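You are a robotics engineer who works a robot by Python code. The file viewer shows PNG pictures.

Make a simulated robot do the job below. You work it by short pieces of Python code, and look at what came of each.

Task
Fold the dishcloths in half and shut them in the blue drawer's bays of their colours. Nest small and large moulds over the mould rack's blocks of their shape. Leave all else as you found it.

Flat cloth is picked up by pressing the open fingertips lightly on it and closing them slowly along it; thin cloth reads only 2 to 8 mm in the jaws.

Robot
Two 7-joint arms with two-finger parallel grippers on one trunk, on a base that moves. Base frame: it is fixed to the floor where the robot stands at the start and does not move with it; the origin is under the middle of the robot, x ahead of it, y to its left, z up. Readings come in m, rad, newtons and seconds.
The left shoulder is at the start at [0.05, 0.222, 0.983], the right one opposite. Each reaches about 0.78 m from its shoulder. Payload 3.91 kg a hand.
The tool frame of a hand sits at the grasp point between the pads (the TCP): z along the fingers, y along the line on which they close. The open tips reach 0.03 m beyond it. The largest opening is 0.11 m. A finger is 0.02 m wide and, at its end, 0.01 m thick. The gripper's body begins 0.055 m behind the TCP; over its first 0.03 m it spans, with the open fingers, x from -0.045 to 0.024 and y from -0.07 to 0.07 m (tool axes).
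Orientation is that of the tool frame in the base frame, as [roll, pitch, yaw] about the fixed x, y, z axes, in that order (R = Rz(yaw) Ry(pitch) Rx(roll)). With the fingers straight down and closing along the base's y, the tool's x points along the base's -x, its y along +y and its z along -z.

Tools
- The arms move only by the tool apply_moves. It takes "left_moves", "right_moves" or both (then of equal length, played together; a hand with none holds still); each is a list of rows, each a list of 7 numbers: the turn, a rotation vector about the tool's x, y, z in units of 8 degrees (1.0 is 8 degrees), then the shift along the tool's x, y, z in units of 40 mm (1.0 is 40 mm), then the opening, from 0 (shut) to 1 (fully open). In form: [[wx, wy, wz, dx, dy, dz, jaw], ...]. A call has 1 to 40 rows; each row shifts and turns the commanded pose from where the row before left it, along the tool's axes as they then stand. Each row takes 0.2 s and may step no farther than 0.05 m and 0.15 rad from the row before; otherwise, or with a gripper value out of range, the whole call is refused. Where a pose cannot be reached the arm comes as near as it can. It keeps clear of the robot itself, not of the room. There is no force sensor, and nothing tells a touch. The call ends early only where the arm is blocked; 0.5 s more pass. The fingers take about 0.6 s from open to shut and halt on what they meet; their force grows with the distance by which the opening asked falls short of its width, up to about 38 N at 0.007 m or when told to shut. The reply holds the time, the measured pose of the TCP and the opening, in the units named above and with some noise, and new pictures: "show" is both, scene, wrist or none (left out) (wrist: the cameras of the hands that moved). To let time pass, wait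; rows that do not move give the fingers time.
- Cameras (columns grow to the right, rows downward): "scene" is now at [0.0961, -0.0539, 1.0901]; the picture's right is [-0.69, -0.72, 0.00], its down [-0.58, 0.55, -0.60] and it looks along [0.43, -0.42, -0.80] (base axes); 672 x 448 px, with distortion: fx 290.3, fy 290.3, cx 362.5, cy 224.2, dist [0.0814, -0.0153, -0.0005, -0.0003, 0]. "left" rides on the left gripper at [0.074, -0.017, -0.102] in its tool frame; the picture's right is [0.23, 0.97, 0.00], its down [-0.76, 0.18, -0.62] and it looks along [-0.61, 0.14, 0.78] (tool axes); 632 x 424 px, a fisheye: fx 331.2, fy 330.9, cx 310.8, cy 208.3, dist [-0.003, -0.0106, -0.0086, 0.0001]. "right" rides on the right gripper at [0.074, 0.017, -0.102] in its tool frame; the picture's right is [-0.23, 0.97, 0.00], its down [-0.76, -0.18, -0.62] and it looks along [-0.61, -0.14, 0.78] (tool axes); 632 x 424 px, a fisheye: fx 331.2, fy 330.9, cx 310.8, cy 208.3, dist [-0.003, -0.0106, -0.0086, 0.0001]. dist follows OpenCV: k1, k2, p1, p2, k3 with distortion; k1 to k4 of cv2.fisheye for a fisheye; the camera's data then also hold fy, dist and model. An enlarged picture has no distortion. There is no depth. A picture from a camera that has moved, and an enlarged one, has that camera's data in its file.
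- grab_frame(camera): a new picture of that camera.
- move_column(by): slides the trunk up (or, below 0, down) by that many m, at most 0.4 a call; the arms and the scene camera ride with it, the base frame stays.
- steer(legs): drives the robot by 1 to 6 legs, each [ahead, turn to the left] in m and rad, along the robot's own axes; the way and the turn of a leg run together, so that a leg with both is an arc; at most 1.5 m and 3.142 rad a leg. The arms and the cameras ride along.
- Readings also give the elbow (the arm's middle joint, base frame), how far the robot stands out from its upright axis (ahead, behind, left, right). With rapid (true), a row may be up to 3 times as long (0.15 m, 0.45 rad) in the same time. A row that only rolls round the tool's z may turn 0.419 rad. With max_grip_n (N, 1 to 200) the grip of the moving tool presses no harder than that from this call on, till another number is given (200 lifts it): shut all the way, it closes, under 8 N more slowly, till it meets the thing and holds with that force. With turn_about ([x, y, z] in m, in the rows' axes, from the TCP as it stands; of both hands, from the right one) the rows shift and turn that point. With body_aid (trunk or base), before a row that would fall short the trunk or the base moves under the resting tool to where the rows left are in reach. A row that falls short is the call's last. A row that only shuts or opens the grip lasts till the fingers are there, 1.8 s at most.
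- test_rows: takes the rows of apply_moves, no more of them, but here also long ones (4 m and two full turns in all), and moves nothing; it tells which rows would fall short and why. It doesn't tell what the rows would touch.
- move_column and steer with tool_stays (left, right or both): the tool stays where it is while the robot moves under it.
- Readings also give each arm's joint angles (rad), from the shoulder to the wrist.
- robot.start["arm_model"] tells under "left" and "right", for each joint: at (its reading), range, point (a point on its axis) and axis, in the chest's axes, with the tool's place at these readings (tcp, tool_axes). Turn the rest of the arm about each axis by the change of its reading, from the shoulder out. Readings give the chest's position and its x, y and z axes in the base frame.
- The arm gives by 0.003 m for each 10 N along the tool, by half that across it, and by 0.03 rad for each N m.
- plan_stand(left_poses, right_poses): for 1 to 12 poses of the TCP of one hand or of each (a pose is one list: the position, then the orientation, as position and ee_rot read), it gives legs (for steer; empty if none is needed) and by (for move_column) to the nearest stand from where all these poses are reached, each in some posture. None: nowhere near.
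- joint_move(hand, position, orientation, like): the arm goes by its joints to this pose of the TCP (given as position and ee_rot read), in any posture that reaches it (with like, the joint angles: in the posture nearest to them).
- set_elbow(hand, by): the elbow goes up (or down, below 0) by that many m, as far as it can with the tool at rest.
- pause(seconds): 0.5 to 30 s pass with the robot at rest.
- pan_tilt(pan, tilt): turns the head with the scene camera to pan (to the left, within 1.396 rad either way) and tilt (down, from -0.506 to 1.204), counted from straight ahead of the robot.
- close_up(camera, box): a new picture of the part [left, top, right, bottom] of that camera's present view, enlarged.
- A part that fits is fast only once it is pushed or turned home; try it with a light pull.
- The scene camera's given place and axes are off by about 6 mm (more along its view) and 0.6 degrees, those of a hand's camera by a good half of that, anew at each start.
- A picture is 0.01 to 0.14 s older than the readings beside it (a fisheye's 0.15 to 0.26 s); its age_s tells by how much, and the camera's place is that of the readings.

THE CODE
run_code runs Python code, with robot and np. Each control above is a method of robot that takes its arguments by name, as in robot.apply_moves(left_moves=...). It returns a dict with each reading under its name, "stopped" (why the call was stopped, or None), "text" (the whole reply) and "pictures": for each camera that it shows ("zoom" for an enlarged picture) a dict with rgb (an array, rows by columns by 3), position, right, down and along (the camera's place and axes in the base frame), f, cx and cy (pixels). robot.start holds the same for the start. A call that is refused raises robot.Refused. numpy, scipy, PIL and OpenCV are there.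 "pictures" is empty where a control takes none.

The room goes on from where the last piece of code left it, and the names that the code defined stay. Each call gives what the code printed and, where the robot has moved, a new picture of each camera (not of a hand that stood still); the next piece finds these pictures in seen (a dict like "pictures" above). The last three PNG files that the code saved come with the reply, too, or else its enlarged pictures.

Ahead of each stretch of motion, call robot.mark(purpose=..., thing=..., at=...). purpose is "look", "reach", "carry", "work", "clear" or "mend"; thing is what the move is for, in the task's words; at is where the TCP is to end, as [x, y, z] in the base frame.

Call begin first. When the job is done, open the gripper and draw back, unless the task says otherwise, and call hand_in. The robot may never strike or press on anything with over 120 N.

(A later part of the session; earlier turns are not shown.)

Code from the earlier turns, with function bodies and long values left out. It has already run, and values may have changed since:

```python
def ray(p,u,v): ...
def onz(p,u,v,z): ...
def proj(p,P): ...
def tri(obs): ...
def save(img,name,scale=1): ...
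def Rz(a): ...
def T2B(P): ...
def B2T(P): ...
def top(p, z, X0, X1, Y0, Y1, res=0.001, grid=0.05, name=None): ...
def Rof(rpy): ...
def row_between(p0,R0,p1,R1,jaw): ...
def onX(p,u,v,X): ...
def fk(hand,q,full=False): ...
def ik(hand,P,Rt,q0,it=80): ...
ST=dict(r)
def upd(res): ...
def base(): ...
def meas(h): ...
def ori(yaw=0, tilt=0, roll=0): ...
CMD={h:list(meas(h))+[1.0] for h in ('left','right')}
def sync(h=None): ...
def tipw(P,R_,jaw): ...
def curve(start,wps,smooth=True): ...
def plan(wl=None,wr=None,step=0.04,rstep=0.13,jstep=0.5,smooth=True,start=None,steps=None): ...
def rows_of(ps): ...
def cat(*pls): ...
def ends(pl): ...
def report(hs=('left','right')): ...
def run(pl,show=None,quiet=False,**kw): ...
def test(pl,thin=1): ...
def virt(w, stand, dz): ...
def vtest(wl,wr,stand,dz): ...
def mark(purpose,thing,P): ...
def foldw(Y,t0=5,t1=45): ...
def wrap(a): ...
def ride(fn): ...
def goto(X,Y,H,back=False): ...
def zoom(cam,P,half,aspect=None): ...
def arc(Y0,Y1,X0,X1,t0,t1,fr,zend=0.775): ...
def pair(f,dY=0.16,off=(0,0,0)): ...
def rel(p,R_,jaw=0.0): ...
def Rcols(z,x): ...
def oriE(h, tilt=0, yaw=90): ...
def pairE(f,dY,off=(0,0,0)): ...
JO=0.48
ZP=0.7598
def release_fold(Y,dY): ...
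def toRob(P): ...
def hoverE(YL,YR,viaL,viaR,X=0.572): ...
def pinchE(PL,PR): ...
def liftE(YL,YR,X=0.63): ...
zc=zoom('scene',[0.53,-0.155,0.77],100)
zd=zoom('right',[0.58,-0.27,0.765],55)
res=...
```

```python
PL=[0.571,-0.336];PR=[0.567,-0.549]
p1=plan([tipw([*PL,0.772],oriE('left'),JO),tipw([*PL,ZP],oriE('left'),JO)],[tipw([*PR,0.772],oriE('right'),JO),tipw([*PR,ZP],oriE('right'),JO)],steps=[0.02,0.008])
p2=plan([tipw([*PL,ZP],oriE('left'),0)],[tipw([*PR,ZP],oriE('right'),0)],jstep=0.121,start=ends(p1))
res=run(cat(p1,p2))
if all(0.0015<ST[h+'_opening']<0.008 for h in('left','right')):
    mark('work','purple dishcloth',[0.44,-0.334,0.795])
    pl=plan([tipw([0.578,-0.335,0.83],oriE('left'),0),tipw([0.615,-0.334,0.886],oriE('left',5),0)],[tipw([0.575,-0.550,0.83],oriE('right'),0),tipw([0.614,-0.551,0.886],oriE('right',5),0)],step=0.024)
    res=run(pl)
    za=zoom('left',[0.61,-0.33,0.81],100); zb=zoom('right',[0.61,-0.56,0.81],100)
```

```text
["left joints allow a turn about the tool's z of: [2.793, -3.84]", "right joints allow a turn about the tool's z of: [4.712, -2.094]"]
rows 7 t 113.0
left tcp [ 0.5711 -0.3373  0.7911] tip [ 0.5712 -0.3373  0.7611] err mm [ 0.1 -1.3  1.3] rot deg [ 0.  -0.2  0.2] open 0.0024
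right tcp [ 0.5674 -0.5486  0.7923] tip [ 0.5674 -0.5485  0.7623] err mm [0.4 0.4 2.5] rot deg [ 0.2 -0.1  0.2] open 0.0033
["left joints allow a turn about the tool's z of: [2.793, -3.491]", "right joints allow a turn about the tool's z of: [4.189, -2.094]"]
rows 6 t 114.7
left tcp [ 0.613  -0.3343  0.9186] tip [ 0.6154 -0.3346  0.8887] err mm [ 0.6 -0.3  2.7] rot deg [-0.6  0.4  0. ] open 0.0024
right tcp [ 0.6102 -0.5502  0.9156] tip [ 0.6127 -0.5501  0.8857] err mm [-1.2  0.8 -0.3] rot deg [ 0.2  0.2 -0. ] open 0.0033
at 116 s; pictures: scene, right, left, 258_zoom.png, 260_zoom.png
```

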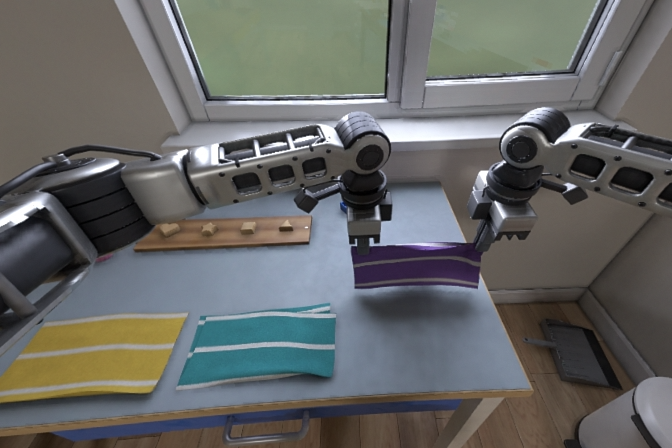

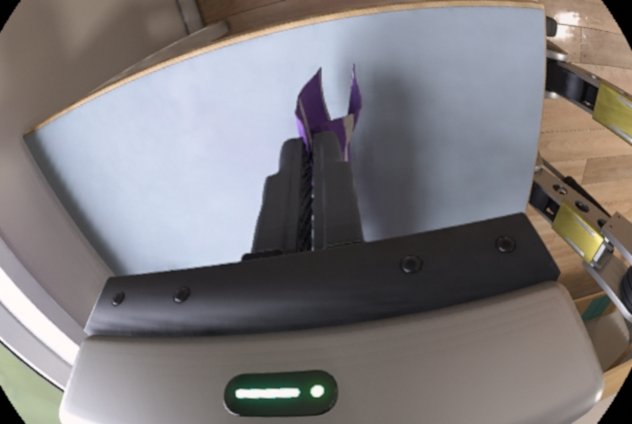

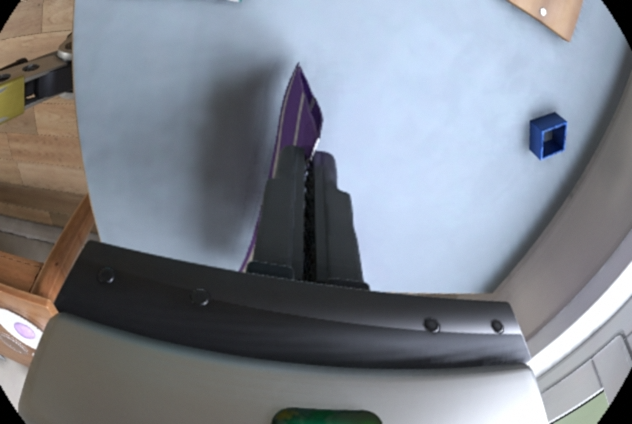

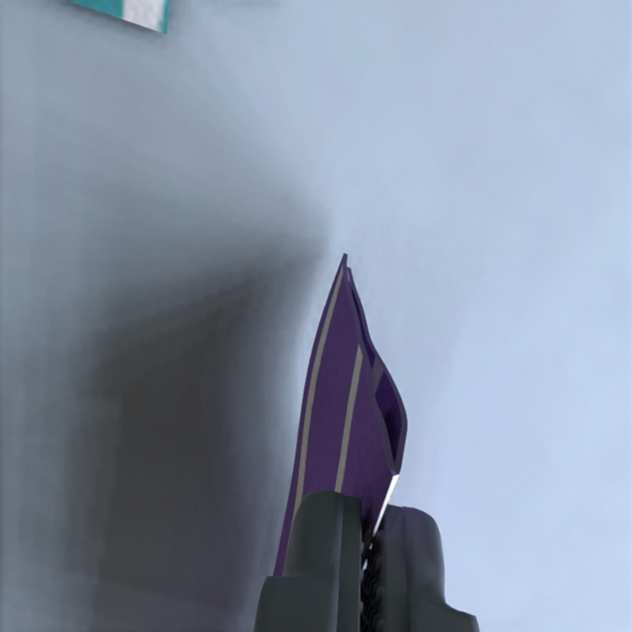

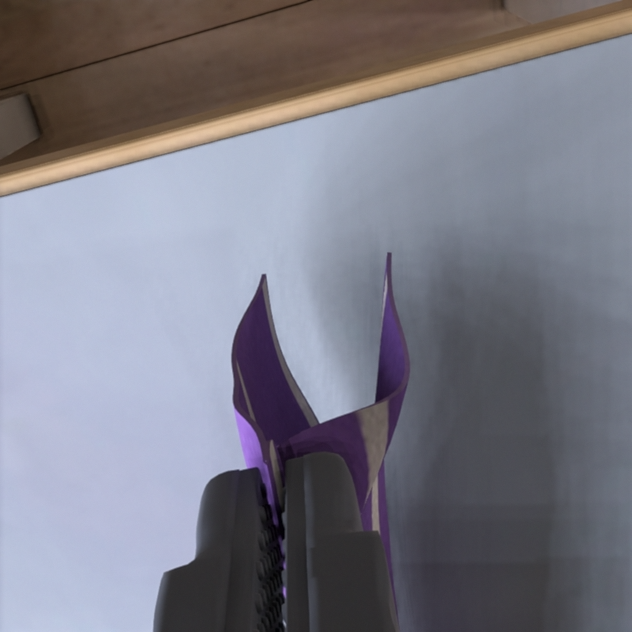

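```python
f=[(0.603,-0.334,0.874,22,0),(0.578,-0.334,0.855,28,0),(0.54,-0.334,0.838,33,0),(0.503,-0.334,0.81,42,0),(0.477,-0.334,0.787,52,0),(0.463,-0.334,0.779,57,0)]
pl=plan(*pairE(f,0.217,(-0.001,0,0)),step=0.02)
t=test(pl);print(t)
if 'every' in t:
    res=run(pl)
    za=zoom('left',[0.49,-0.33,0.775],140); zb=zoom('right',[0.49,-0.55,0.775],140);zc=zoom('scene',[0.51,-0.44,0.77],100)
```

```text
every row is in reach
["left joints allow a turn about the tool's z of: [4.189, -2.967]", "right joints allow a turn about the tool's z of: [4.887, -3.665]"]
rows 12 t 119.4
left tcp [ 0.4393 -0.3343  0.7962] tip [ 0.4644 -0.3344  0.7798] err mm [ 1.5 -0.3  0.9] rot deg [-0.3  0.1  0.1] open 0.0023
right tcp [ 0.4371 -0.5506  0.7959] tip [ 0.4622 -0.5504  0.7796] err mm [0.2 0.4 0.6] rot deg [0.2 0.  0.3] open 0.0033
at 120 s; pictures: scene, right, left, 265_zoom.png, 267_zoom.png, 269_zoom.png
```

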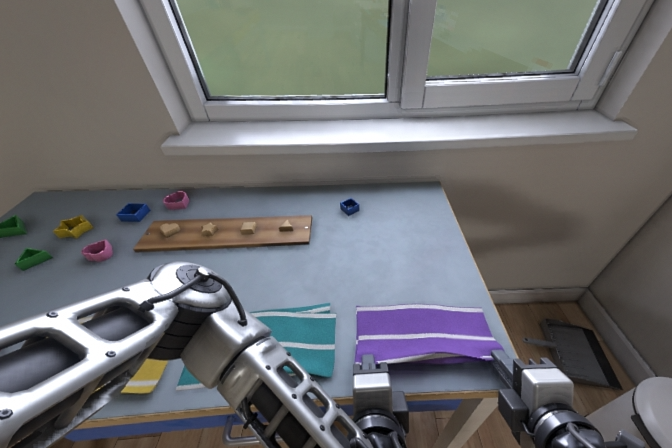

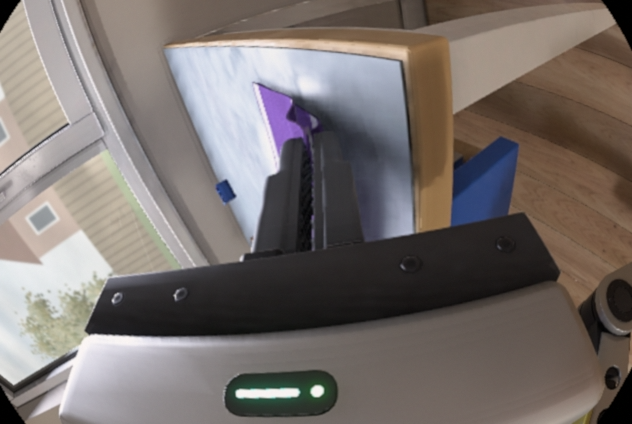

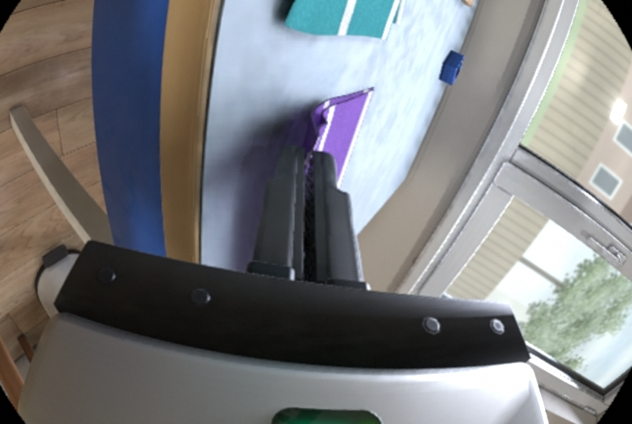

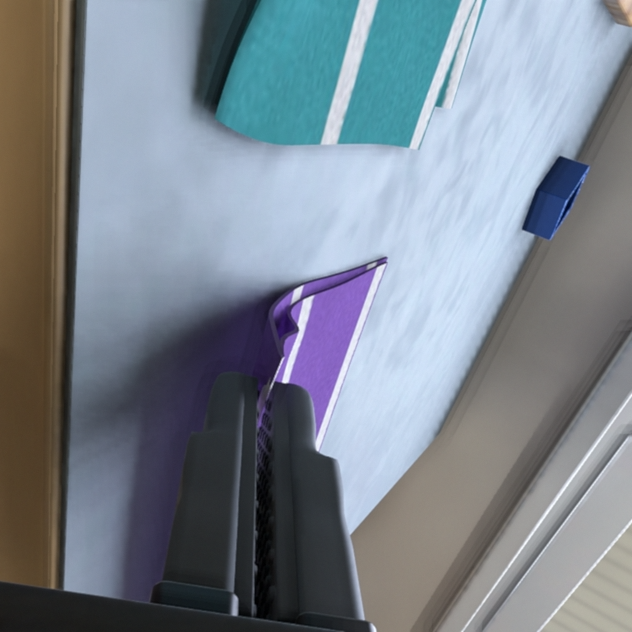

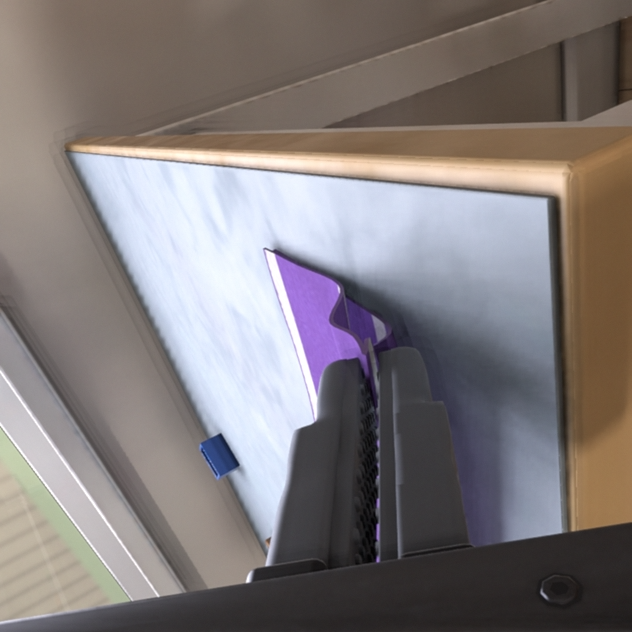

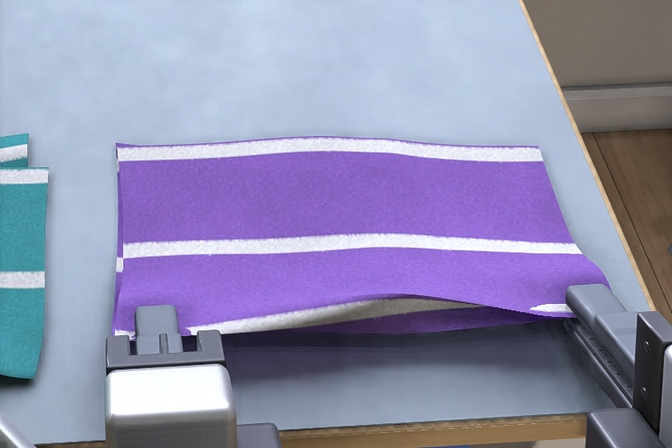

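```python
mark('clear','purple dishcloth',[0.46,-0.334,0.905])
res=release_fold(-0.334,0.217)
if res:
    za=zoom('left',[0.50,-0.38,0.765],140); zb=zoom('right',[0.50,-0.52,0.765],140);zc=zoom('scene',[0.51,-0.44,0.77],100)
```

```text
every row is in reach
["left joints allow a turn about the tool's z of: [3.142, -2.967]", "right joints allow a turn about the tool's z of: [3.665, -2.443]"]
rows 11 t 122.2
left tcp [ 0.4596 -0.3349  0.9069] tip [ 0.4596 -0.3351  0.8769] err mm [-0.4 -0.9  1.9] rot deg [-0.3 -0.   0. ] open 0.0536
right tcp [ 0.4596 -0.5521  0.9034] tip [ 0.4596 -0.5521  0.8734] err mm [-0.4 -1.1 -1.6] rot deg [ 0.  -0.1  0.1] open 0.0532
at 122 s; pictures: scene, right, left, 274_zoom.png, 276_zoom.png, 278_zoom.png
```

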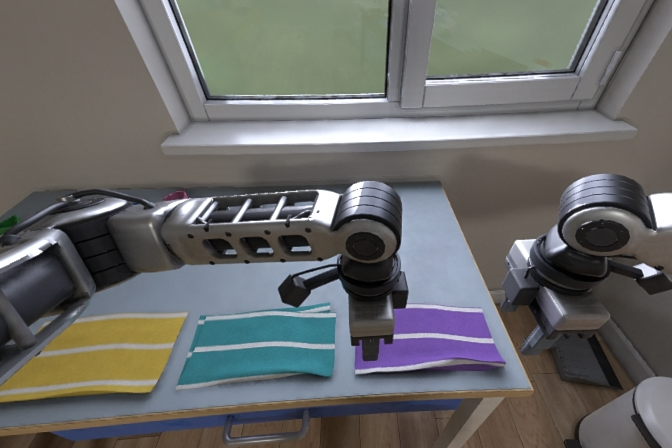

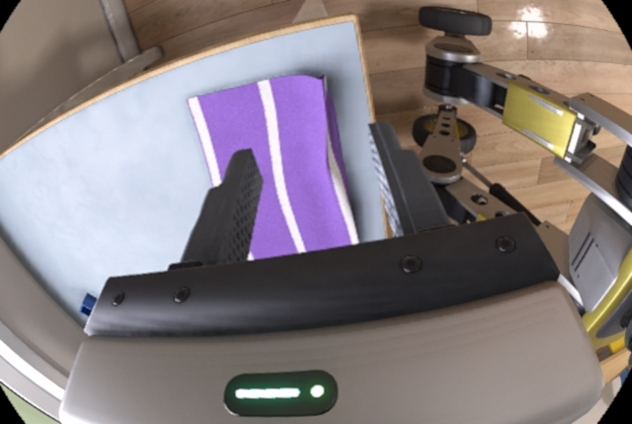

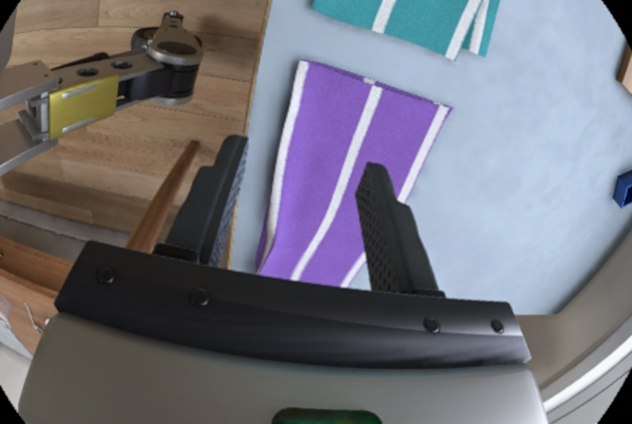

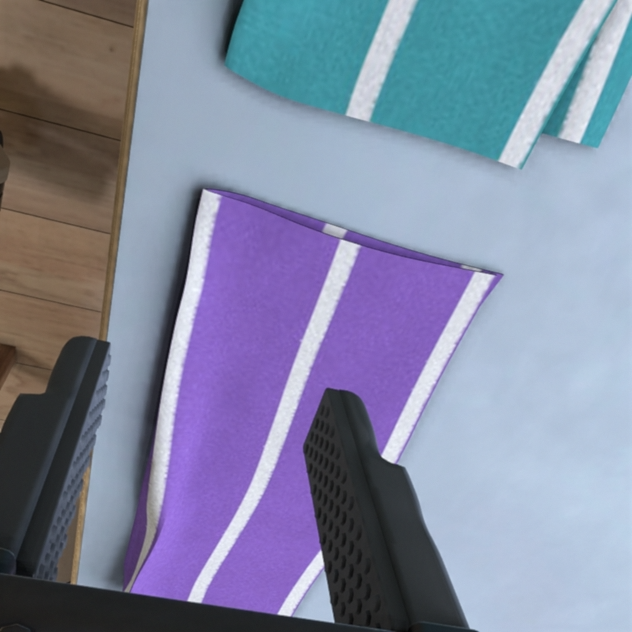

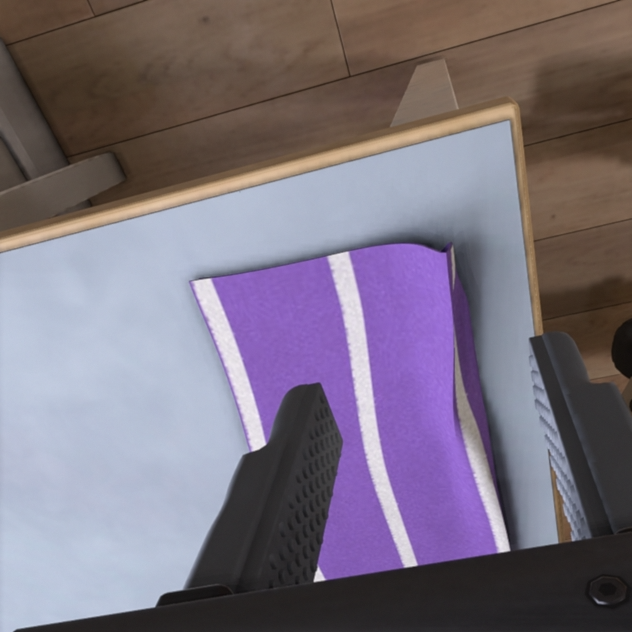

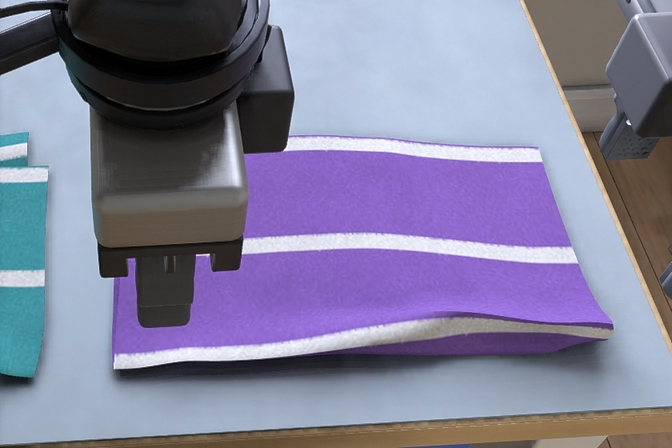

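```python
sync()
def barw(h,X,t,j,Y=-0.155,z=0.69,depth=0.016):
    R_=oriE(h,t); return tipw(np.array([X,Y,z])+depth*R_[:,2],R_,j)
for stand in [(-0.08,-0.33,0),(-0.10,-0.33,0),(-0.12,-0.33,0),(-0.10,-0.36,0),(-0.08,-0.40,0),(-0.11,-0.27,-9)]:
    W=[tipw([0.28,-0.2,0.85],oriE('left',20),0.3),barw('left',0.34,45,0.3,z=0.73),barw('left',0.382,45,0.3)]+[barw('left',x,t,0) for x,t in [(0.3,45),(0.24,45),(0.18,45),(0.14,45),(0.11,45),(0.08,45)]]
    print(stand,vtest(W,None,stand,0)[:200])
```

```text
(-0.08, -0.33, 0) left hand would fall short: row 6, 7, 8, 9 (row 6: the arm would meet the robot's body; short by 0.011 m and 0.0 rad; no clear posture reaches the last pose from here; it does with the base -0.2 m ahe
(-0.1, -0.33, 0) left hand would fall short: row 7, 8, 9 (row 7: the arm would meet the robot's body; short by 0.033 m and 0.0 rad; no clear posture reaches the last pose from here; it does with the base -0.1 m ahead 
(-0.12, -0.33, 0) left hand would fall short: row 7, 8, 9 (row 7: the arm would meet the robot's body; short by 0.013 m and 0.0 rad; no clear posture reaches the last pose from here; it does with the base -0.1 m ahead 
(-0.1, -0.36, 0) left hand would fall short: row 7, 8, 9 (row 7: the arm would meet the robot's body; short by 0.031 m and 0.0 rad; the last pose is in reach with the trunk moved by -0.1 m; with body_aid the robot loo
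(-0.08, -0.4, 0) every row is in reach
(-0.11, -0.27, -9) left hand would fall short: row 6, 7, 8, 9 (row 6: the arm would meet the robot's body; short by 0.011 m and 0.0 rad; no clear posture reaches the last pose from here; it does with the base -0.2 m ahe
at 122 s; pictures: scene
```

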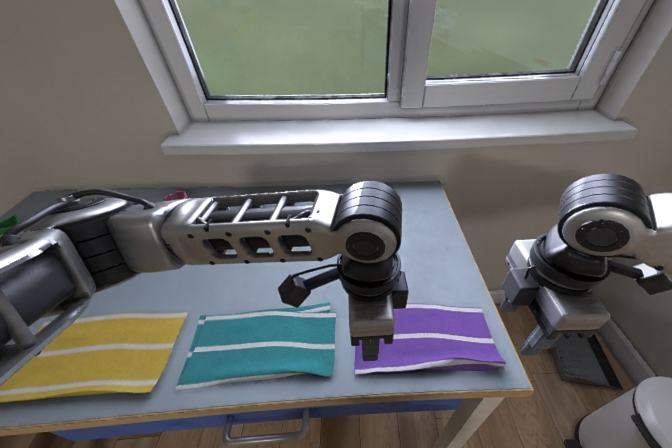

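```python
print(B2T(onz(seen['left'],193,141,0)))
mark('look','floor behind, on the way to the blue drawer',meas('left')[0])
res=upd(robot.pan_tilt(pan=-1.39,tilt=0.85)); Sx=res['pictures']['scene']
top(Sx,0.0,-1.0,0.8,-1.8,0.0,0.002,0.2,'a.png')
```

```text
[ 0.149  -0.8474  0.    ]
at 124 s; pictures: scene, a.png
```

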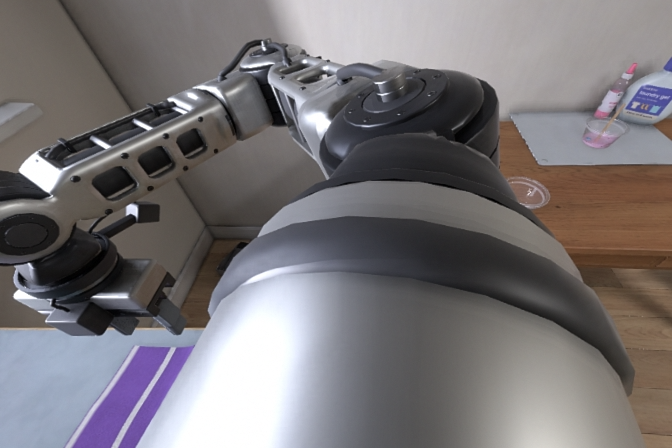

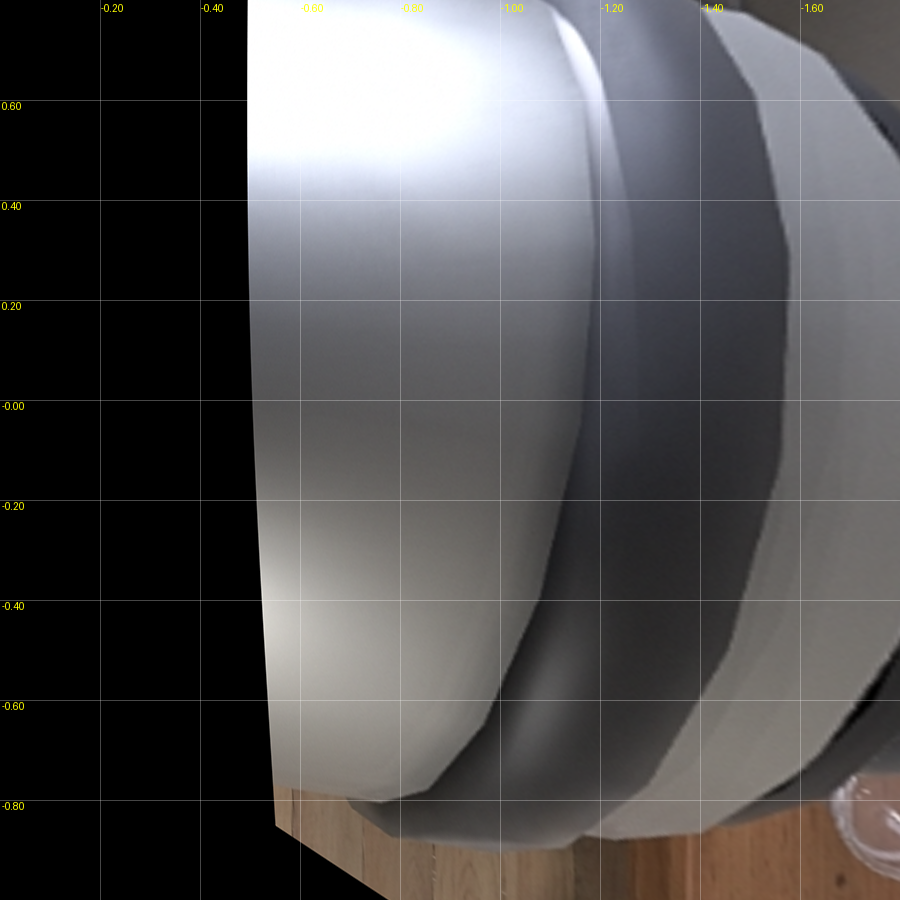

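```python
for u,v in [(600,250),(660,252),(530,190),(605,140),(650,120)]:
    print([B2T(onz(Sx,u,v,z)).round(2) for z in (0.6,0.7,0.76)])
mark('reach','blue drawer',[0.38,-0.155,0.70])
upd(robot.pan_tilt(pan=0.25,tilt=0.85))
res=goto(-0.08,-0.40,0,back=True); report()
S11=res['pictures']['scene']
zs=zoom('scene',[0.39,-0.155,0.69],70); save(zs,'a.png',1.3)
```

```text
[array([-0.47, -0.91,  0.6 ]), array([-0.38, -0.83,  0.7 ]), array([-0.32, -0.78,  0.76])]
[array([-0.62, -0.9 ,  0.6 ]), array([-0.5 , -0.83,  0.7 ]), array([-0.43, -0.78,  0.76])]
[array([-0.37, -1.15,  0.6 ]), array([-0.29, -1.04,  0.7 ]), array([-0.24, -0.97,  0.76])]
[array([-0.75, -1.44,  0.6 ]), array([-0.61, -1.29,  0.7 ]), array([-0.53, -1.19,  0.76])]
[array([-0.98, -1.59,  0.6 ]), array([-0.81, -1.41,  0.7 ]), array([-0.71, -1.3 ,  0.76])]
[[0, 0.601384969171385], [-0.23041851236071864, 0], [0, -0.44102800189404107]] [-0.0697 -0.4003  0.4952]
left tcp [ 0.2557 -0.3807  0.907 ] tip [ 0.2557 -0.3809  0.877 ] err mm [0. 0. 0.] rot deg [0. 0. 0.] open 0.0536
right tcp [ 0.2913 -0.5932  0.9046] tip [ 0.2913 -0.5932  0.8746] err mm [0. 0. 0.] rot deg [0. 0. 0.] open 0.0532
at 131 s; pictures: scene, right, left, a.png
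```

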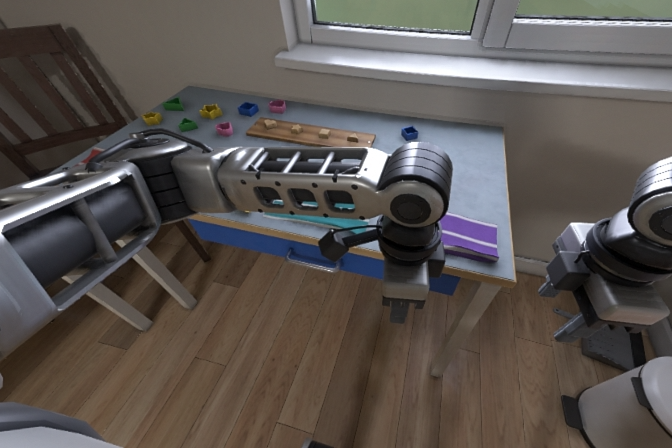

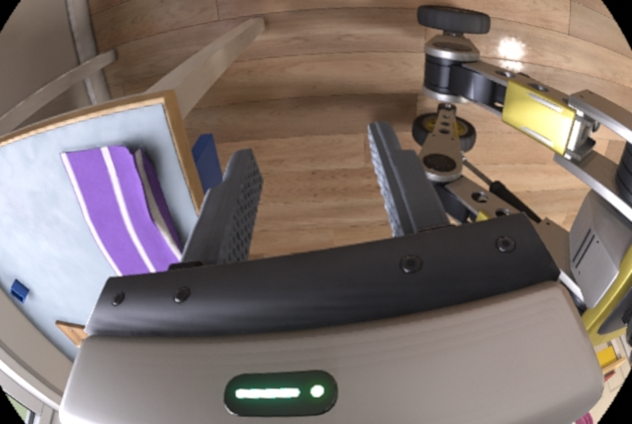

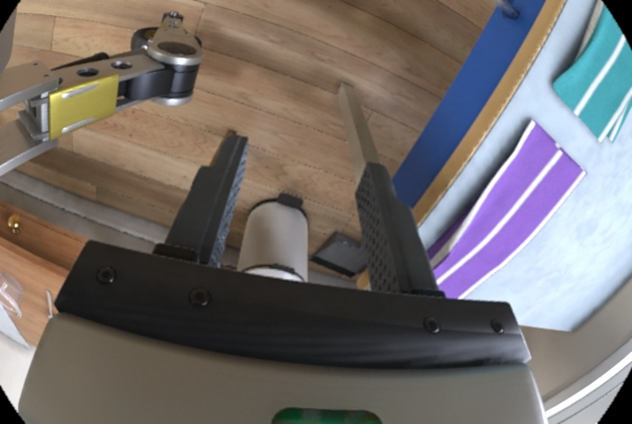

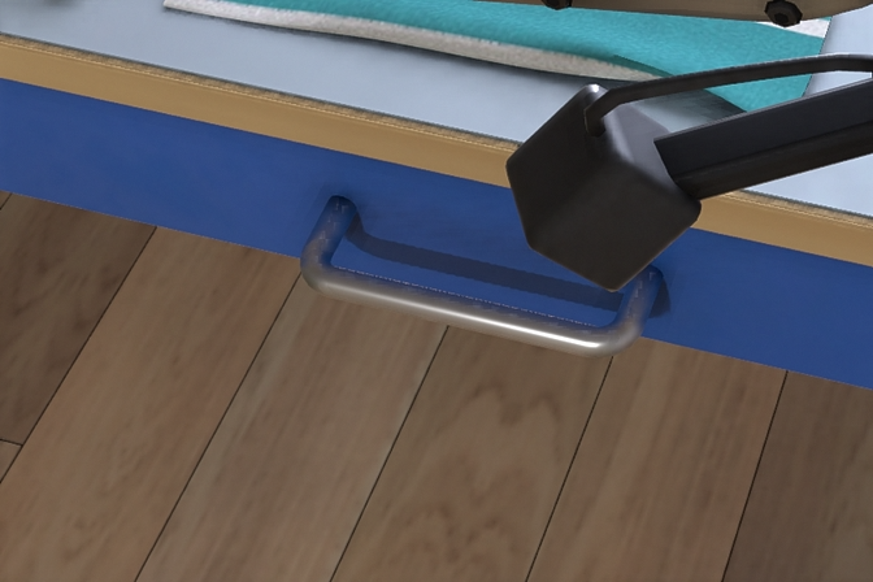

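```python
pl=plan([tipw([0.28,-0.23,0.82],oriE('left',25),0.4),barw('left',0.335,45,0.33,z=0.737)],step=0.045)
t=test(pl);print(t)
if 'every' in t:
    res=run(pl)
    zl=zoom('left',[0.39,-0.155,0.69],130); save(zl,'a.png',1.4)
    zs=zoom('scene',[0.38,-0.155,0.70],70); save(zs,'b.png',1.4)
```

```text
every row is in reach
["left joints allow a turn about the tool's z of: [3.665, -4.712]"]
rows 7 t 133.1
left tcp [ 0.3267 -0.152   0.7457] tip [ 0.3478 -0.1521  0.7244] err mm [ 1.6  3.  -1.2] rot deg [ 0.1  0.3 -0.4] open 0.0363
at 133 s; pictures: scene, left, a.png, b.png
```

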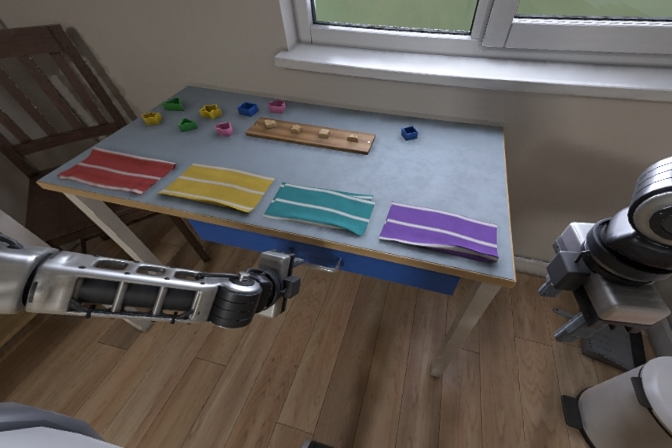

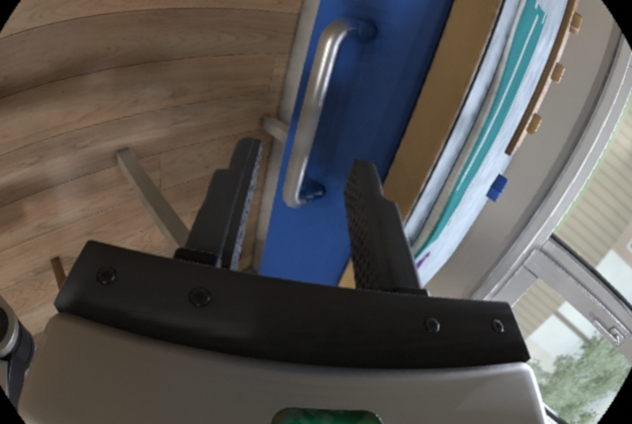

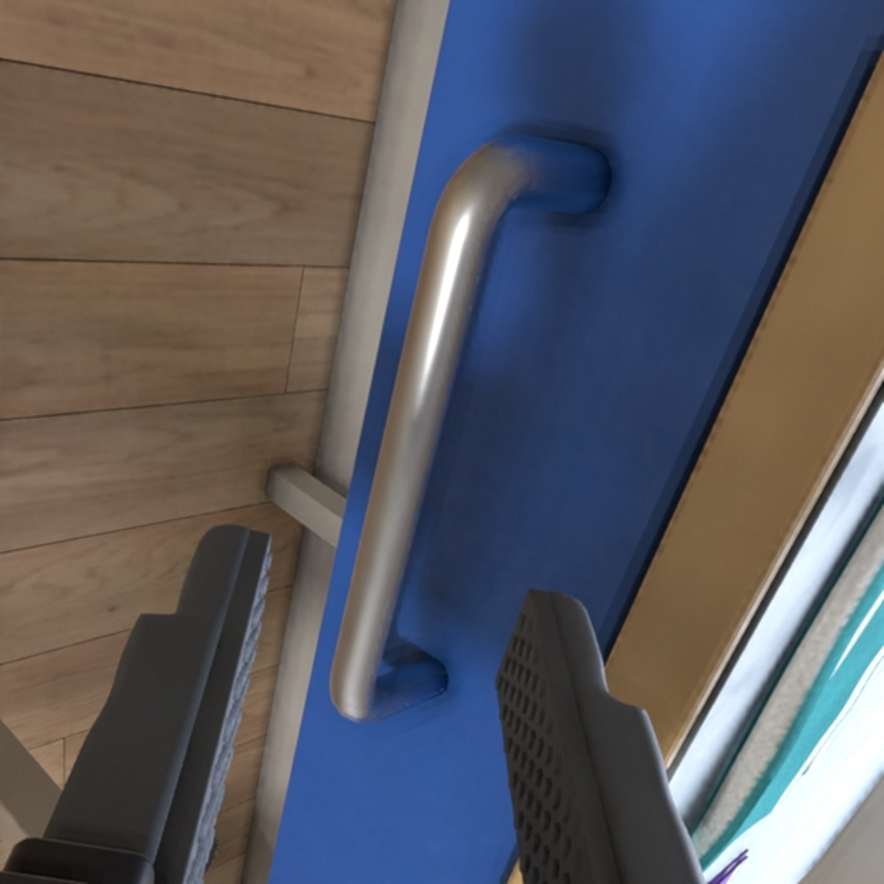

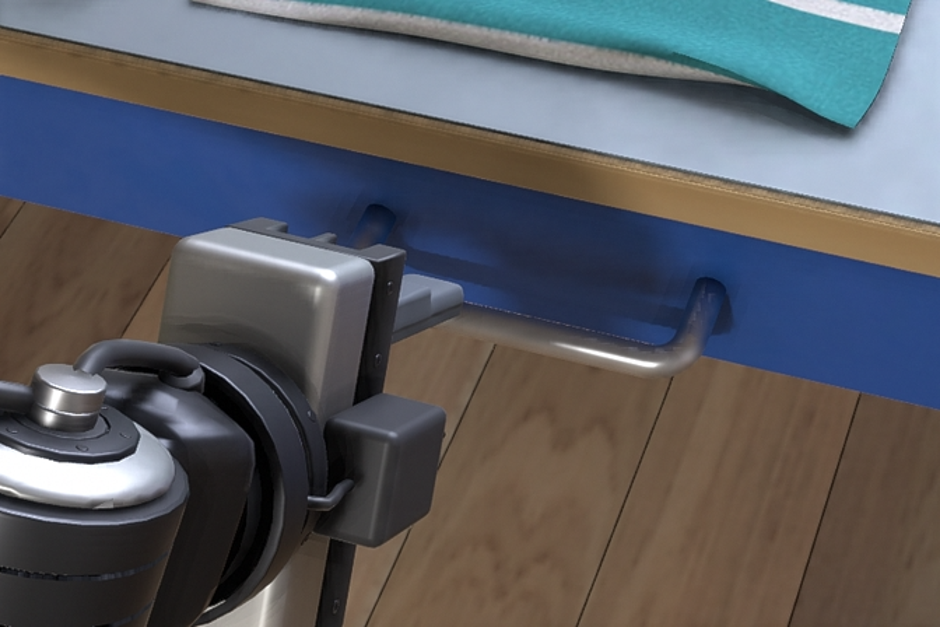

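```python
for a,b in [((590,178),(378,218)),((430,675),(709,292)),((355,700),(672,360))]:
    X,e=tri([(zl,a[0]/1.4,a[1]/1.4),(zs,b[0]/1.4,b[1]/1.4)]); print(B2T(X),e)
for X in (0.413,0.418): print(X,onX(zl,590/1.4,178/1.4,X),onX(zl,430/1.4,675/1.4,X),'table lower edge',onX(zl,750/1.4,350/1.4,X),'top',onX(zl,830/1.4,480/1.4,X))
for X in (0.378,0.383): print(X,onX(zl,440/1.4,320/1.4,X),onX(zl,385/1.4,550/1.4,X))
```

```text
[ 0.4233 -0.0977  0.6826] [0.0013, 0.0013]
[ 0.4239 -0.2271  0.6803] [0.0006, 0.0006]
[ 0.3922 -0.2237  0.6813] [0.0003, 0.0003]
0.413 [ 0.413  -0.0957  0.6907] [ 0.413  -0.2176  0.6885] table lower edge [ 0.413  -0.1118  0.7351] top [ 0.413  -0.1257  0.759 ]
0.418 [ 0.418  -0.0962  0.6874] [ 0.418  -0.2217  0.685 ] table lower edge [ 0.418  -0.1128  0.733 ] top [ 0.418  -0.1271  0.7577]
0.378 [ 0.378  -0.1209  0.6919] [ 0.378  -0.169   0.6918]
0.383 [ 0.383  -0.1225  0.6876] [ 0.383  -0.1723  0.6876]
at 133 s; pictures: none, as the robot has not moved
```

```python
sync('left')
HB=dict(Y=-0.158,z=0.686)
p1=plan([barw('left',0.365,45,0.28,Y=-0.158,z=0.706),barw('left',0.385,45,0.28,**HB)],steps=[0.025,0.015])
p2=plan([barw('left',0.385,45,0.0,**HB)],start=ends(p1))
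res=run(cat(p1,p2))
```

```text
["left joints allow a turn about the tool's z of: [3.84, -4.712]"]
rows 5 t 134.8
left tcp [ 0.3768 -0.1584  0.6981] tip [ 0.3983 -0.1584  0.6771] err mm [ 1.7 -0.4  2.2] rot deg [-0.2 -0.5  0.2] open 0.0119
at 135 s; pictures: scene, left
```

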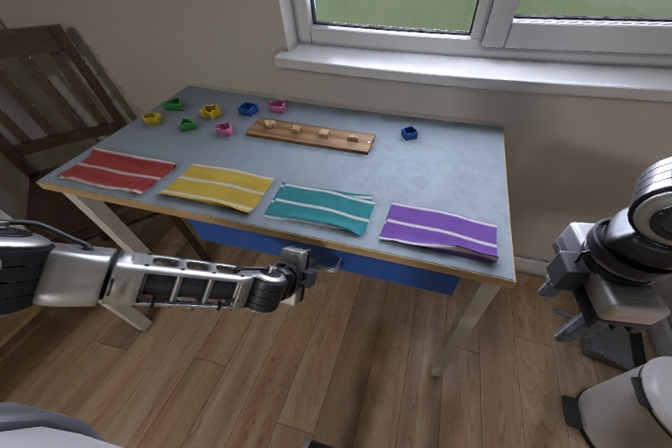

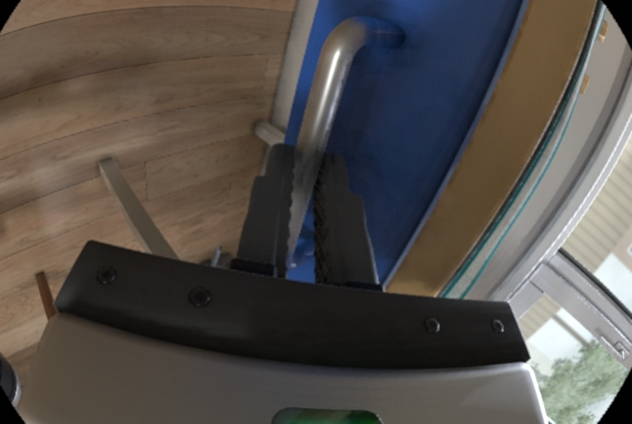

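```python
HB=dict(Y=-0.158,z=0.6875)
pl=plan([barw('left',0.37,45,0,**HB),barw('left',0.185,45,0,**HB)],steps=[0.01,0.024],smooth=False)
t=test(pl);print(t)
if 'every' in t:
    mark('work','blue drawer',barw('left',0.10,45,0,**HB)[0])
    res=run(pl)
    S12=robot.grab_frame(camera='scene')['pictures']['scene']
    zs=zoom('scene',[0.32,-0.16,0.66],200); save(zs,'a.png',1.4)
```

```text
every row is in reach
["left joints allow a turn about the tool's z of: [3.84, -1.745]"]
rows 10 t 137.2
left tcp [ 0.18   -0.1591  0.6983] tip [ 0.2017 -0.159   0.6775] err mm [ 4.9 -1.1  0.9] rot deg [-0.3 -1.2  0.3] open 0.012
at 137 s; pictures: scene, left, a.png
```

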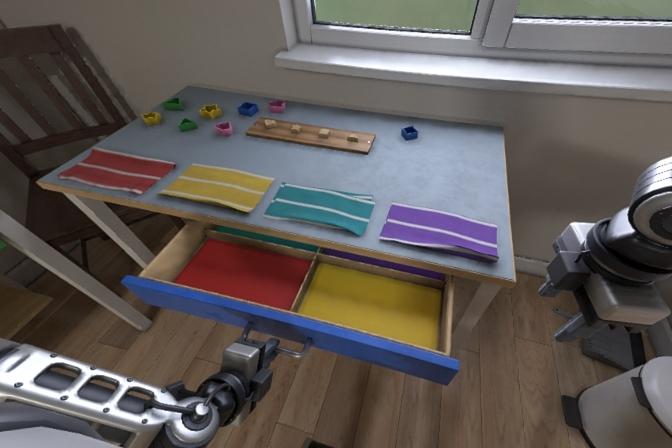

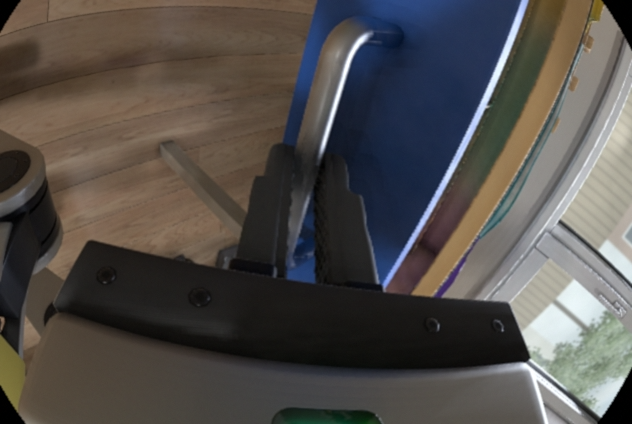

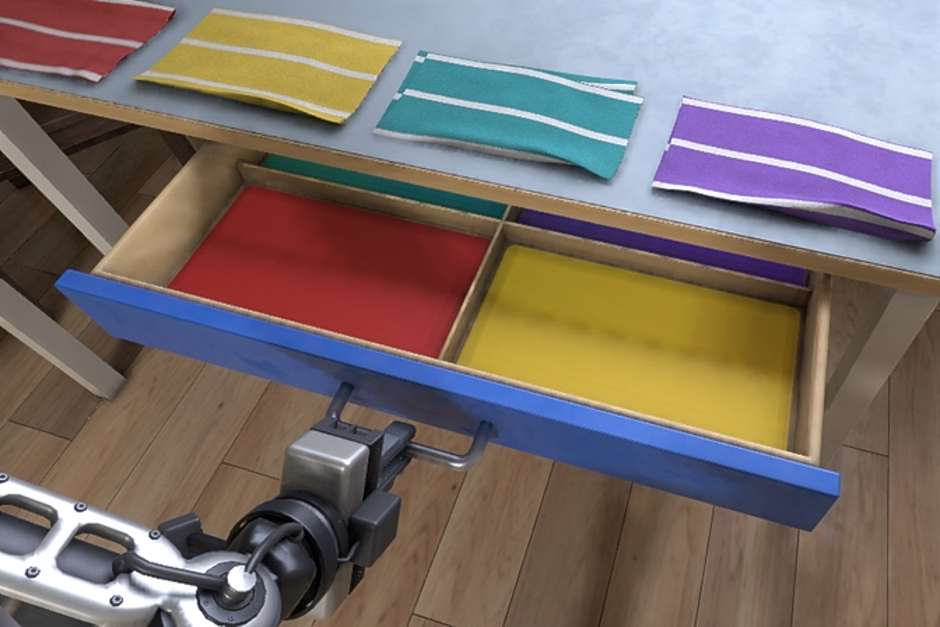

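```python
def P_(u,v): return (u/1.4,v/1.4)
print('front panel top corners',[B2T(onz(zs,*P_(u,v),z)).round(3) for u,v in [(57,283),(68,269),(836,494),(840,473)] for z in (0.73,)])
print('front panel bottom',onX(zs,*P_(812,530),0.222),onX(zs,*P_(104,328),0.222),'top',onX(zs,*P_(836,494),0.222),onX(zs,*P_(57,283),0.222))
print('box top',[B2T(onz(zs,*P_(u,v),0.725)).round(3) for u,v in [(95,270),(820,462),(205,145),(830,275)]])
for z in (0.64,0.645,0.65,0.66):
    print(z,[B2T(onz(zs,*P_(u,v),z))[:2].round(3) for u,v in [(247,184),(490,240),(510,246),(800,307),(172,287),(437,357),(458,362),(786,446)]])
for z in (0.66,0.67,0.68): print('div',z,[B2T(onz(zs,*P_(u,v),z))[:2].round(3) for u,v in [(240,165),(503,222),(810,291),(445,358)]])
top(S12,0.65,0.15,0.62,-0.58,0.26,0.0007,0.05,'a.png')
```

```text
front panel top corners [array([0.234, 0.175, 0.73 ]), array([0.248, 0.177, 0.73 ]), array([ 0.231, -0.502,  0.73 ]), array([ 0.246, -0.504,  0.73 ])]
front panel bottom [ 0.222  -0.4995  0.6617] [0.222  0.1478 0.6808] top [ 0.222  -0.496   0.7558] [0.222  0.1403 0.7642]
box top [array([0.255, 0.157, 0.725]), array([ 0.252, -0.49 ,  0.725]), array([0.413, 0.155, 0.725]), array([ 0.419, -0.488,  0.725])]
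0.64 [array([0.429, 0.154]), array([ 0.428, -0.146]), array([ 0.426, -0.17 ]), array([ 0.431, -0.477]), array([0.291, 0.149]), array([ 0.289, -0.146]), array([ 0.289, -0.167]), array([ 0.29 , -0.477])]
0.645 [array([0.426, 0.15 ]), array([ 0.425, -0.148]), array([ 0.423, -0.171]), array([ 0.428, -0.477]), array([0.289, 0.145]), array([ 0.287, -0.148]), array([ 0.288, -0.169]), array([ 0.288, -0.476])]
0.65 [array([0.423, 0.145]), array([ 0.422, -0.15 ]), array([ 0.42 , -0.173]), array([ 0.425, -0.476]), array([0.287, 0.141]), array([ 0.285, -0.149]), array([ 0.286, -0.171]), array([ 0.286, -0.475])]
0.66 [array([0.417, 0.137]), array([ 0.416, -0.153]), array([ 0.414, -0.176]), array([ 0.419, -0.474]), array([0.283, 0.133]), array([ 0.281, -0.153]), array([ 0.282, -0.174]), array([ 0.282, -0.474])]
div 0.66 [array([0.44 , 0.161]), array([ 0.441, -0.158]), array([ 0.439, -0.483]), array([ 0.282, -0.161])]
div 0.67 [array([0.433, 0.152]), array([ 0.434, -0.162]), array([ 0.433, -0.481]), array([ 0.279, -0.164])]
div 0.68 [array([0.427, 0.143]), array([ 0.428, -0.166]), array([ 0.426, -0.479]), array([ 0.275, -0.168])]
at 137 s; pictures: a.png
```

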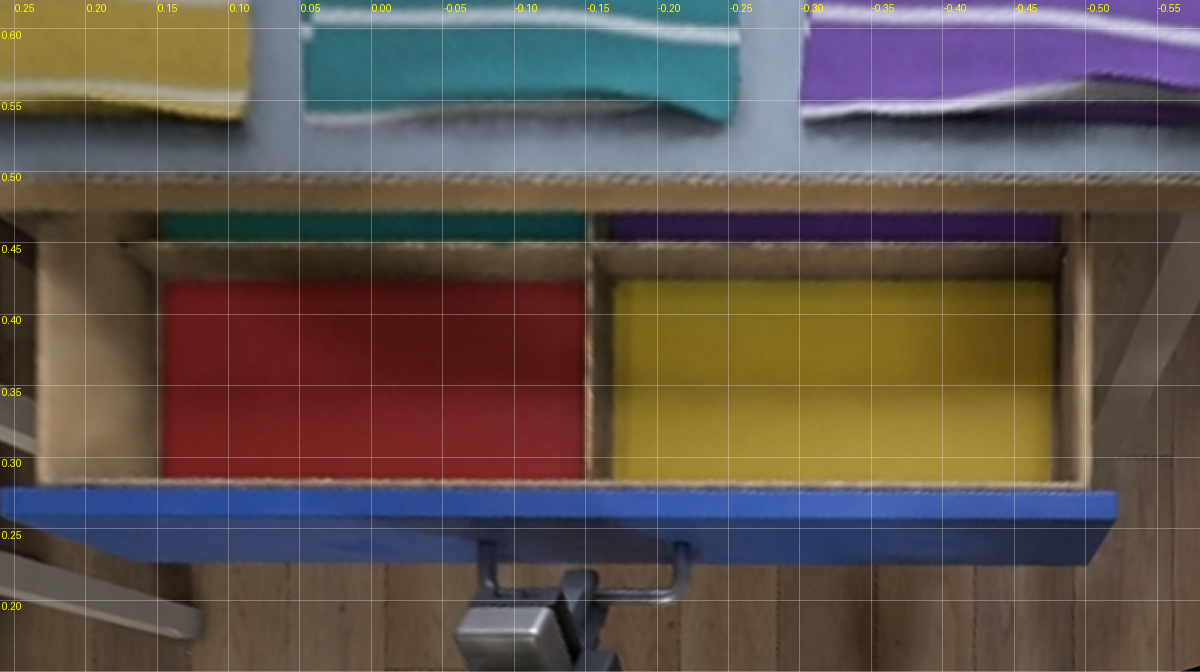

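```python
off=CMD['left'][0]-meas('left')[0]; R_keep=CMD['left'][1].copy(); b0=base(); c0=CMD['left'][0].copy()
res=upd(robot.steer(legs=[[-0.06,0]])); print(res['stopped'],base())
sync('right'); CMD['left'][0]=meas('left')[0]+off; CMD['left'][1]=R_keep; report(['left'])
def pull(d,step=0.02):
    p,R_,j=CMD['left']; pl=plan([(p+np.array([-d,0,0]),R_,0.0)],step=step)
    t=test(pl)
    if 'every' not in t: print(t); return None
    run(pl,quiet=True); e=(meas('left')[0]-CMD['left'][0])*1000
    print('travel',round(0.3768-meas('left')[0][0],4),'err',e.round(1),'open',ST['left_opening']); return e[0]
e=pull(0.04)
while e is not None and e<9 and 0.3768-meas('left')[0][0]<0.375:
    e=pull(0.018)
```

```text
None [-0.1327 -0.4028  0.5525]
left tcp [ 0.1127 -0.1595  0.6977] tip [ 0.1341 -0.1594  0.6767] err mm [ 4.9 -1.1  0.9] rot deg [-0.1 -0.5  0.4] open 0.012
["left joints allow a turn about the tool's z of: [1.396, -0.524]"]
travel 0.2984 err [10.6 -0.3  1.5] open 0.012
at 139 s; pictures: scene, right, left
```

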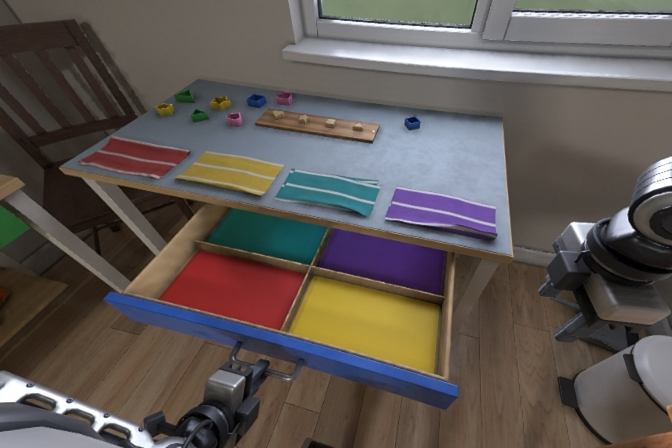

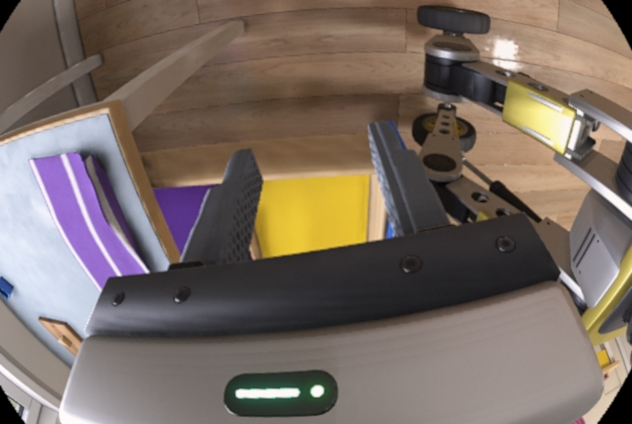

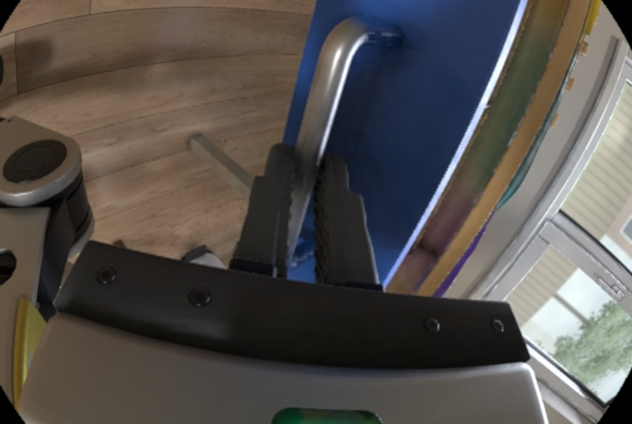

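```python
e0=10.6
for k in range(5):
    e=pull(0.016)
    if e is None or e>e0+5 or 0.3768-meas('left')[0][0]>0.372: break
```

```text
["left joints allow a turn about the tool's z of: [1.396, -0.524]"]
travel 0.3164 err [ 8.6 -1.2  0.6] open 0.012
["left joints allow a turn about the tool's z of: [1.396, -0.524]"]
travel 0.3293 err [11.7 -0.3  1.5] open 0.012
["left joints allow a turn about the tool's z of: [1.396, -0.524]"]
travel 0.3469 err [10.  -0.1  1.1] open 0.012
["left joints allow a turn about the tool's z of: [1.222, -0.524]"]
travel 0.3632 err [ 9.8 -0.3  0.4] open 0.012
["left joints allow a turn about the tool's z of: [1.222, -0.524]"]
travel 0.372 err [17.  -0.6  2.1] open 0.012
at 142 s; pictures: scene, left
```

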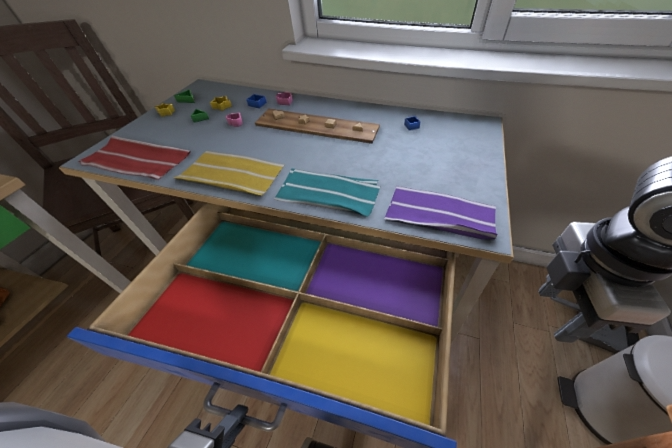

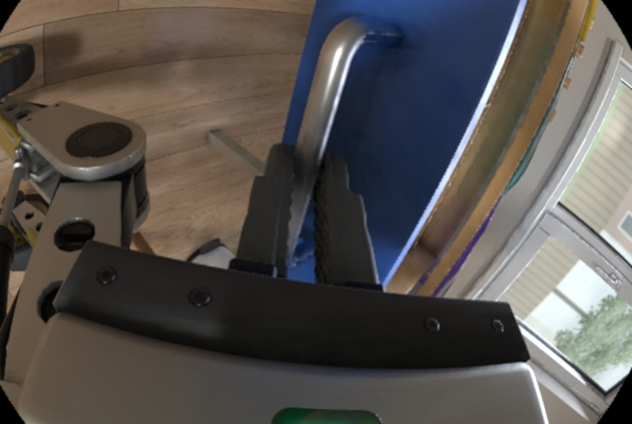

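```python
p,R_,j=CMD['left']
p0=p+np.array([0.013,0,0])
pa=plan([(p0,R_,0.0)]); pb=plan([(p0,R_,0.28)],start=ends(pa))
ok=None
for back in (0.028,0.022):
    pc=plan([(p0-back*R_[:,2],R_,0.28),(p0+np.array([-0.012,0.005,0.07]),oriE('left',35),0.3),(p0+np.array([0.06,0.0,0.16]),oriE('left',25,70),0.33),tipw([0.25,-0.22,0.88],ori(-20,25),0.36)],steps=[0.02,0.03,0.045,0.045],start=ends(pb))
    t=test(cat(pa,pb,pc)); print(t)
    if 'every' in t: ok=pc;break
if ok:
    mark('clear','blue drawer',ok['left'][-1][0])
    res=run(cat(pa,pb,ok)); sync()
    S13=robot.grab_frame(camera='scene')['pictures']['scene']
    top(S13,0.645,0.0,0.55,-0.58,0.26,0.0007,0.05,'a.png')
```

```text
left hand would fall short: row 7, 8, 9, 10, 11, 12, 13, 14, 16 (row 7: joint 4 at its end (1 is at the shoulder); short by 0.031 m and 0.105 rad; another posture of the arm reaches the last pose; with body_aid the robot looks for a place from which the rows are in reach)
left hand would fall short: row 7, 8, 9, 10, 11, 12, 13, 14, 16 (row 7: joint 4 at its end (1 is at the shoulder); short by 0.036 m and 0.122 rad; another posture of the arm reaches the last pose; with body_aid the robot looks for a place from which the rows are in reach)
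at 142 s; pictures: scene
```

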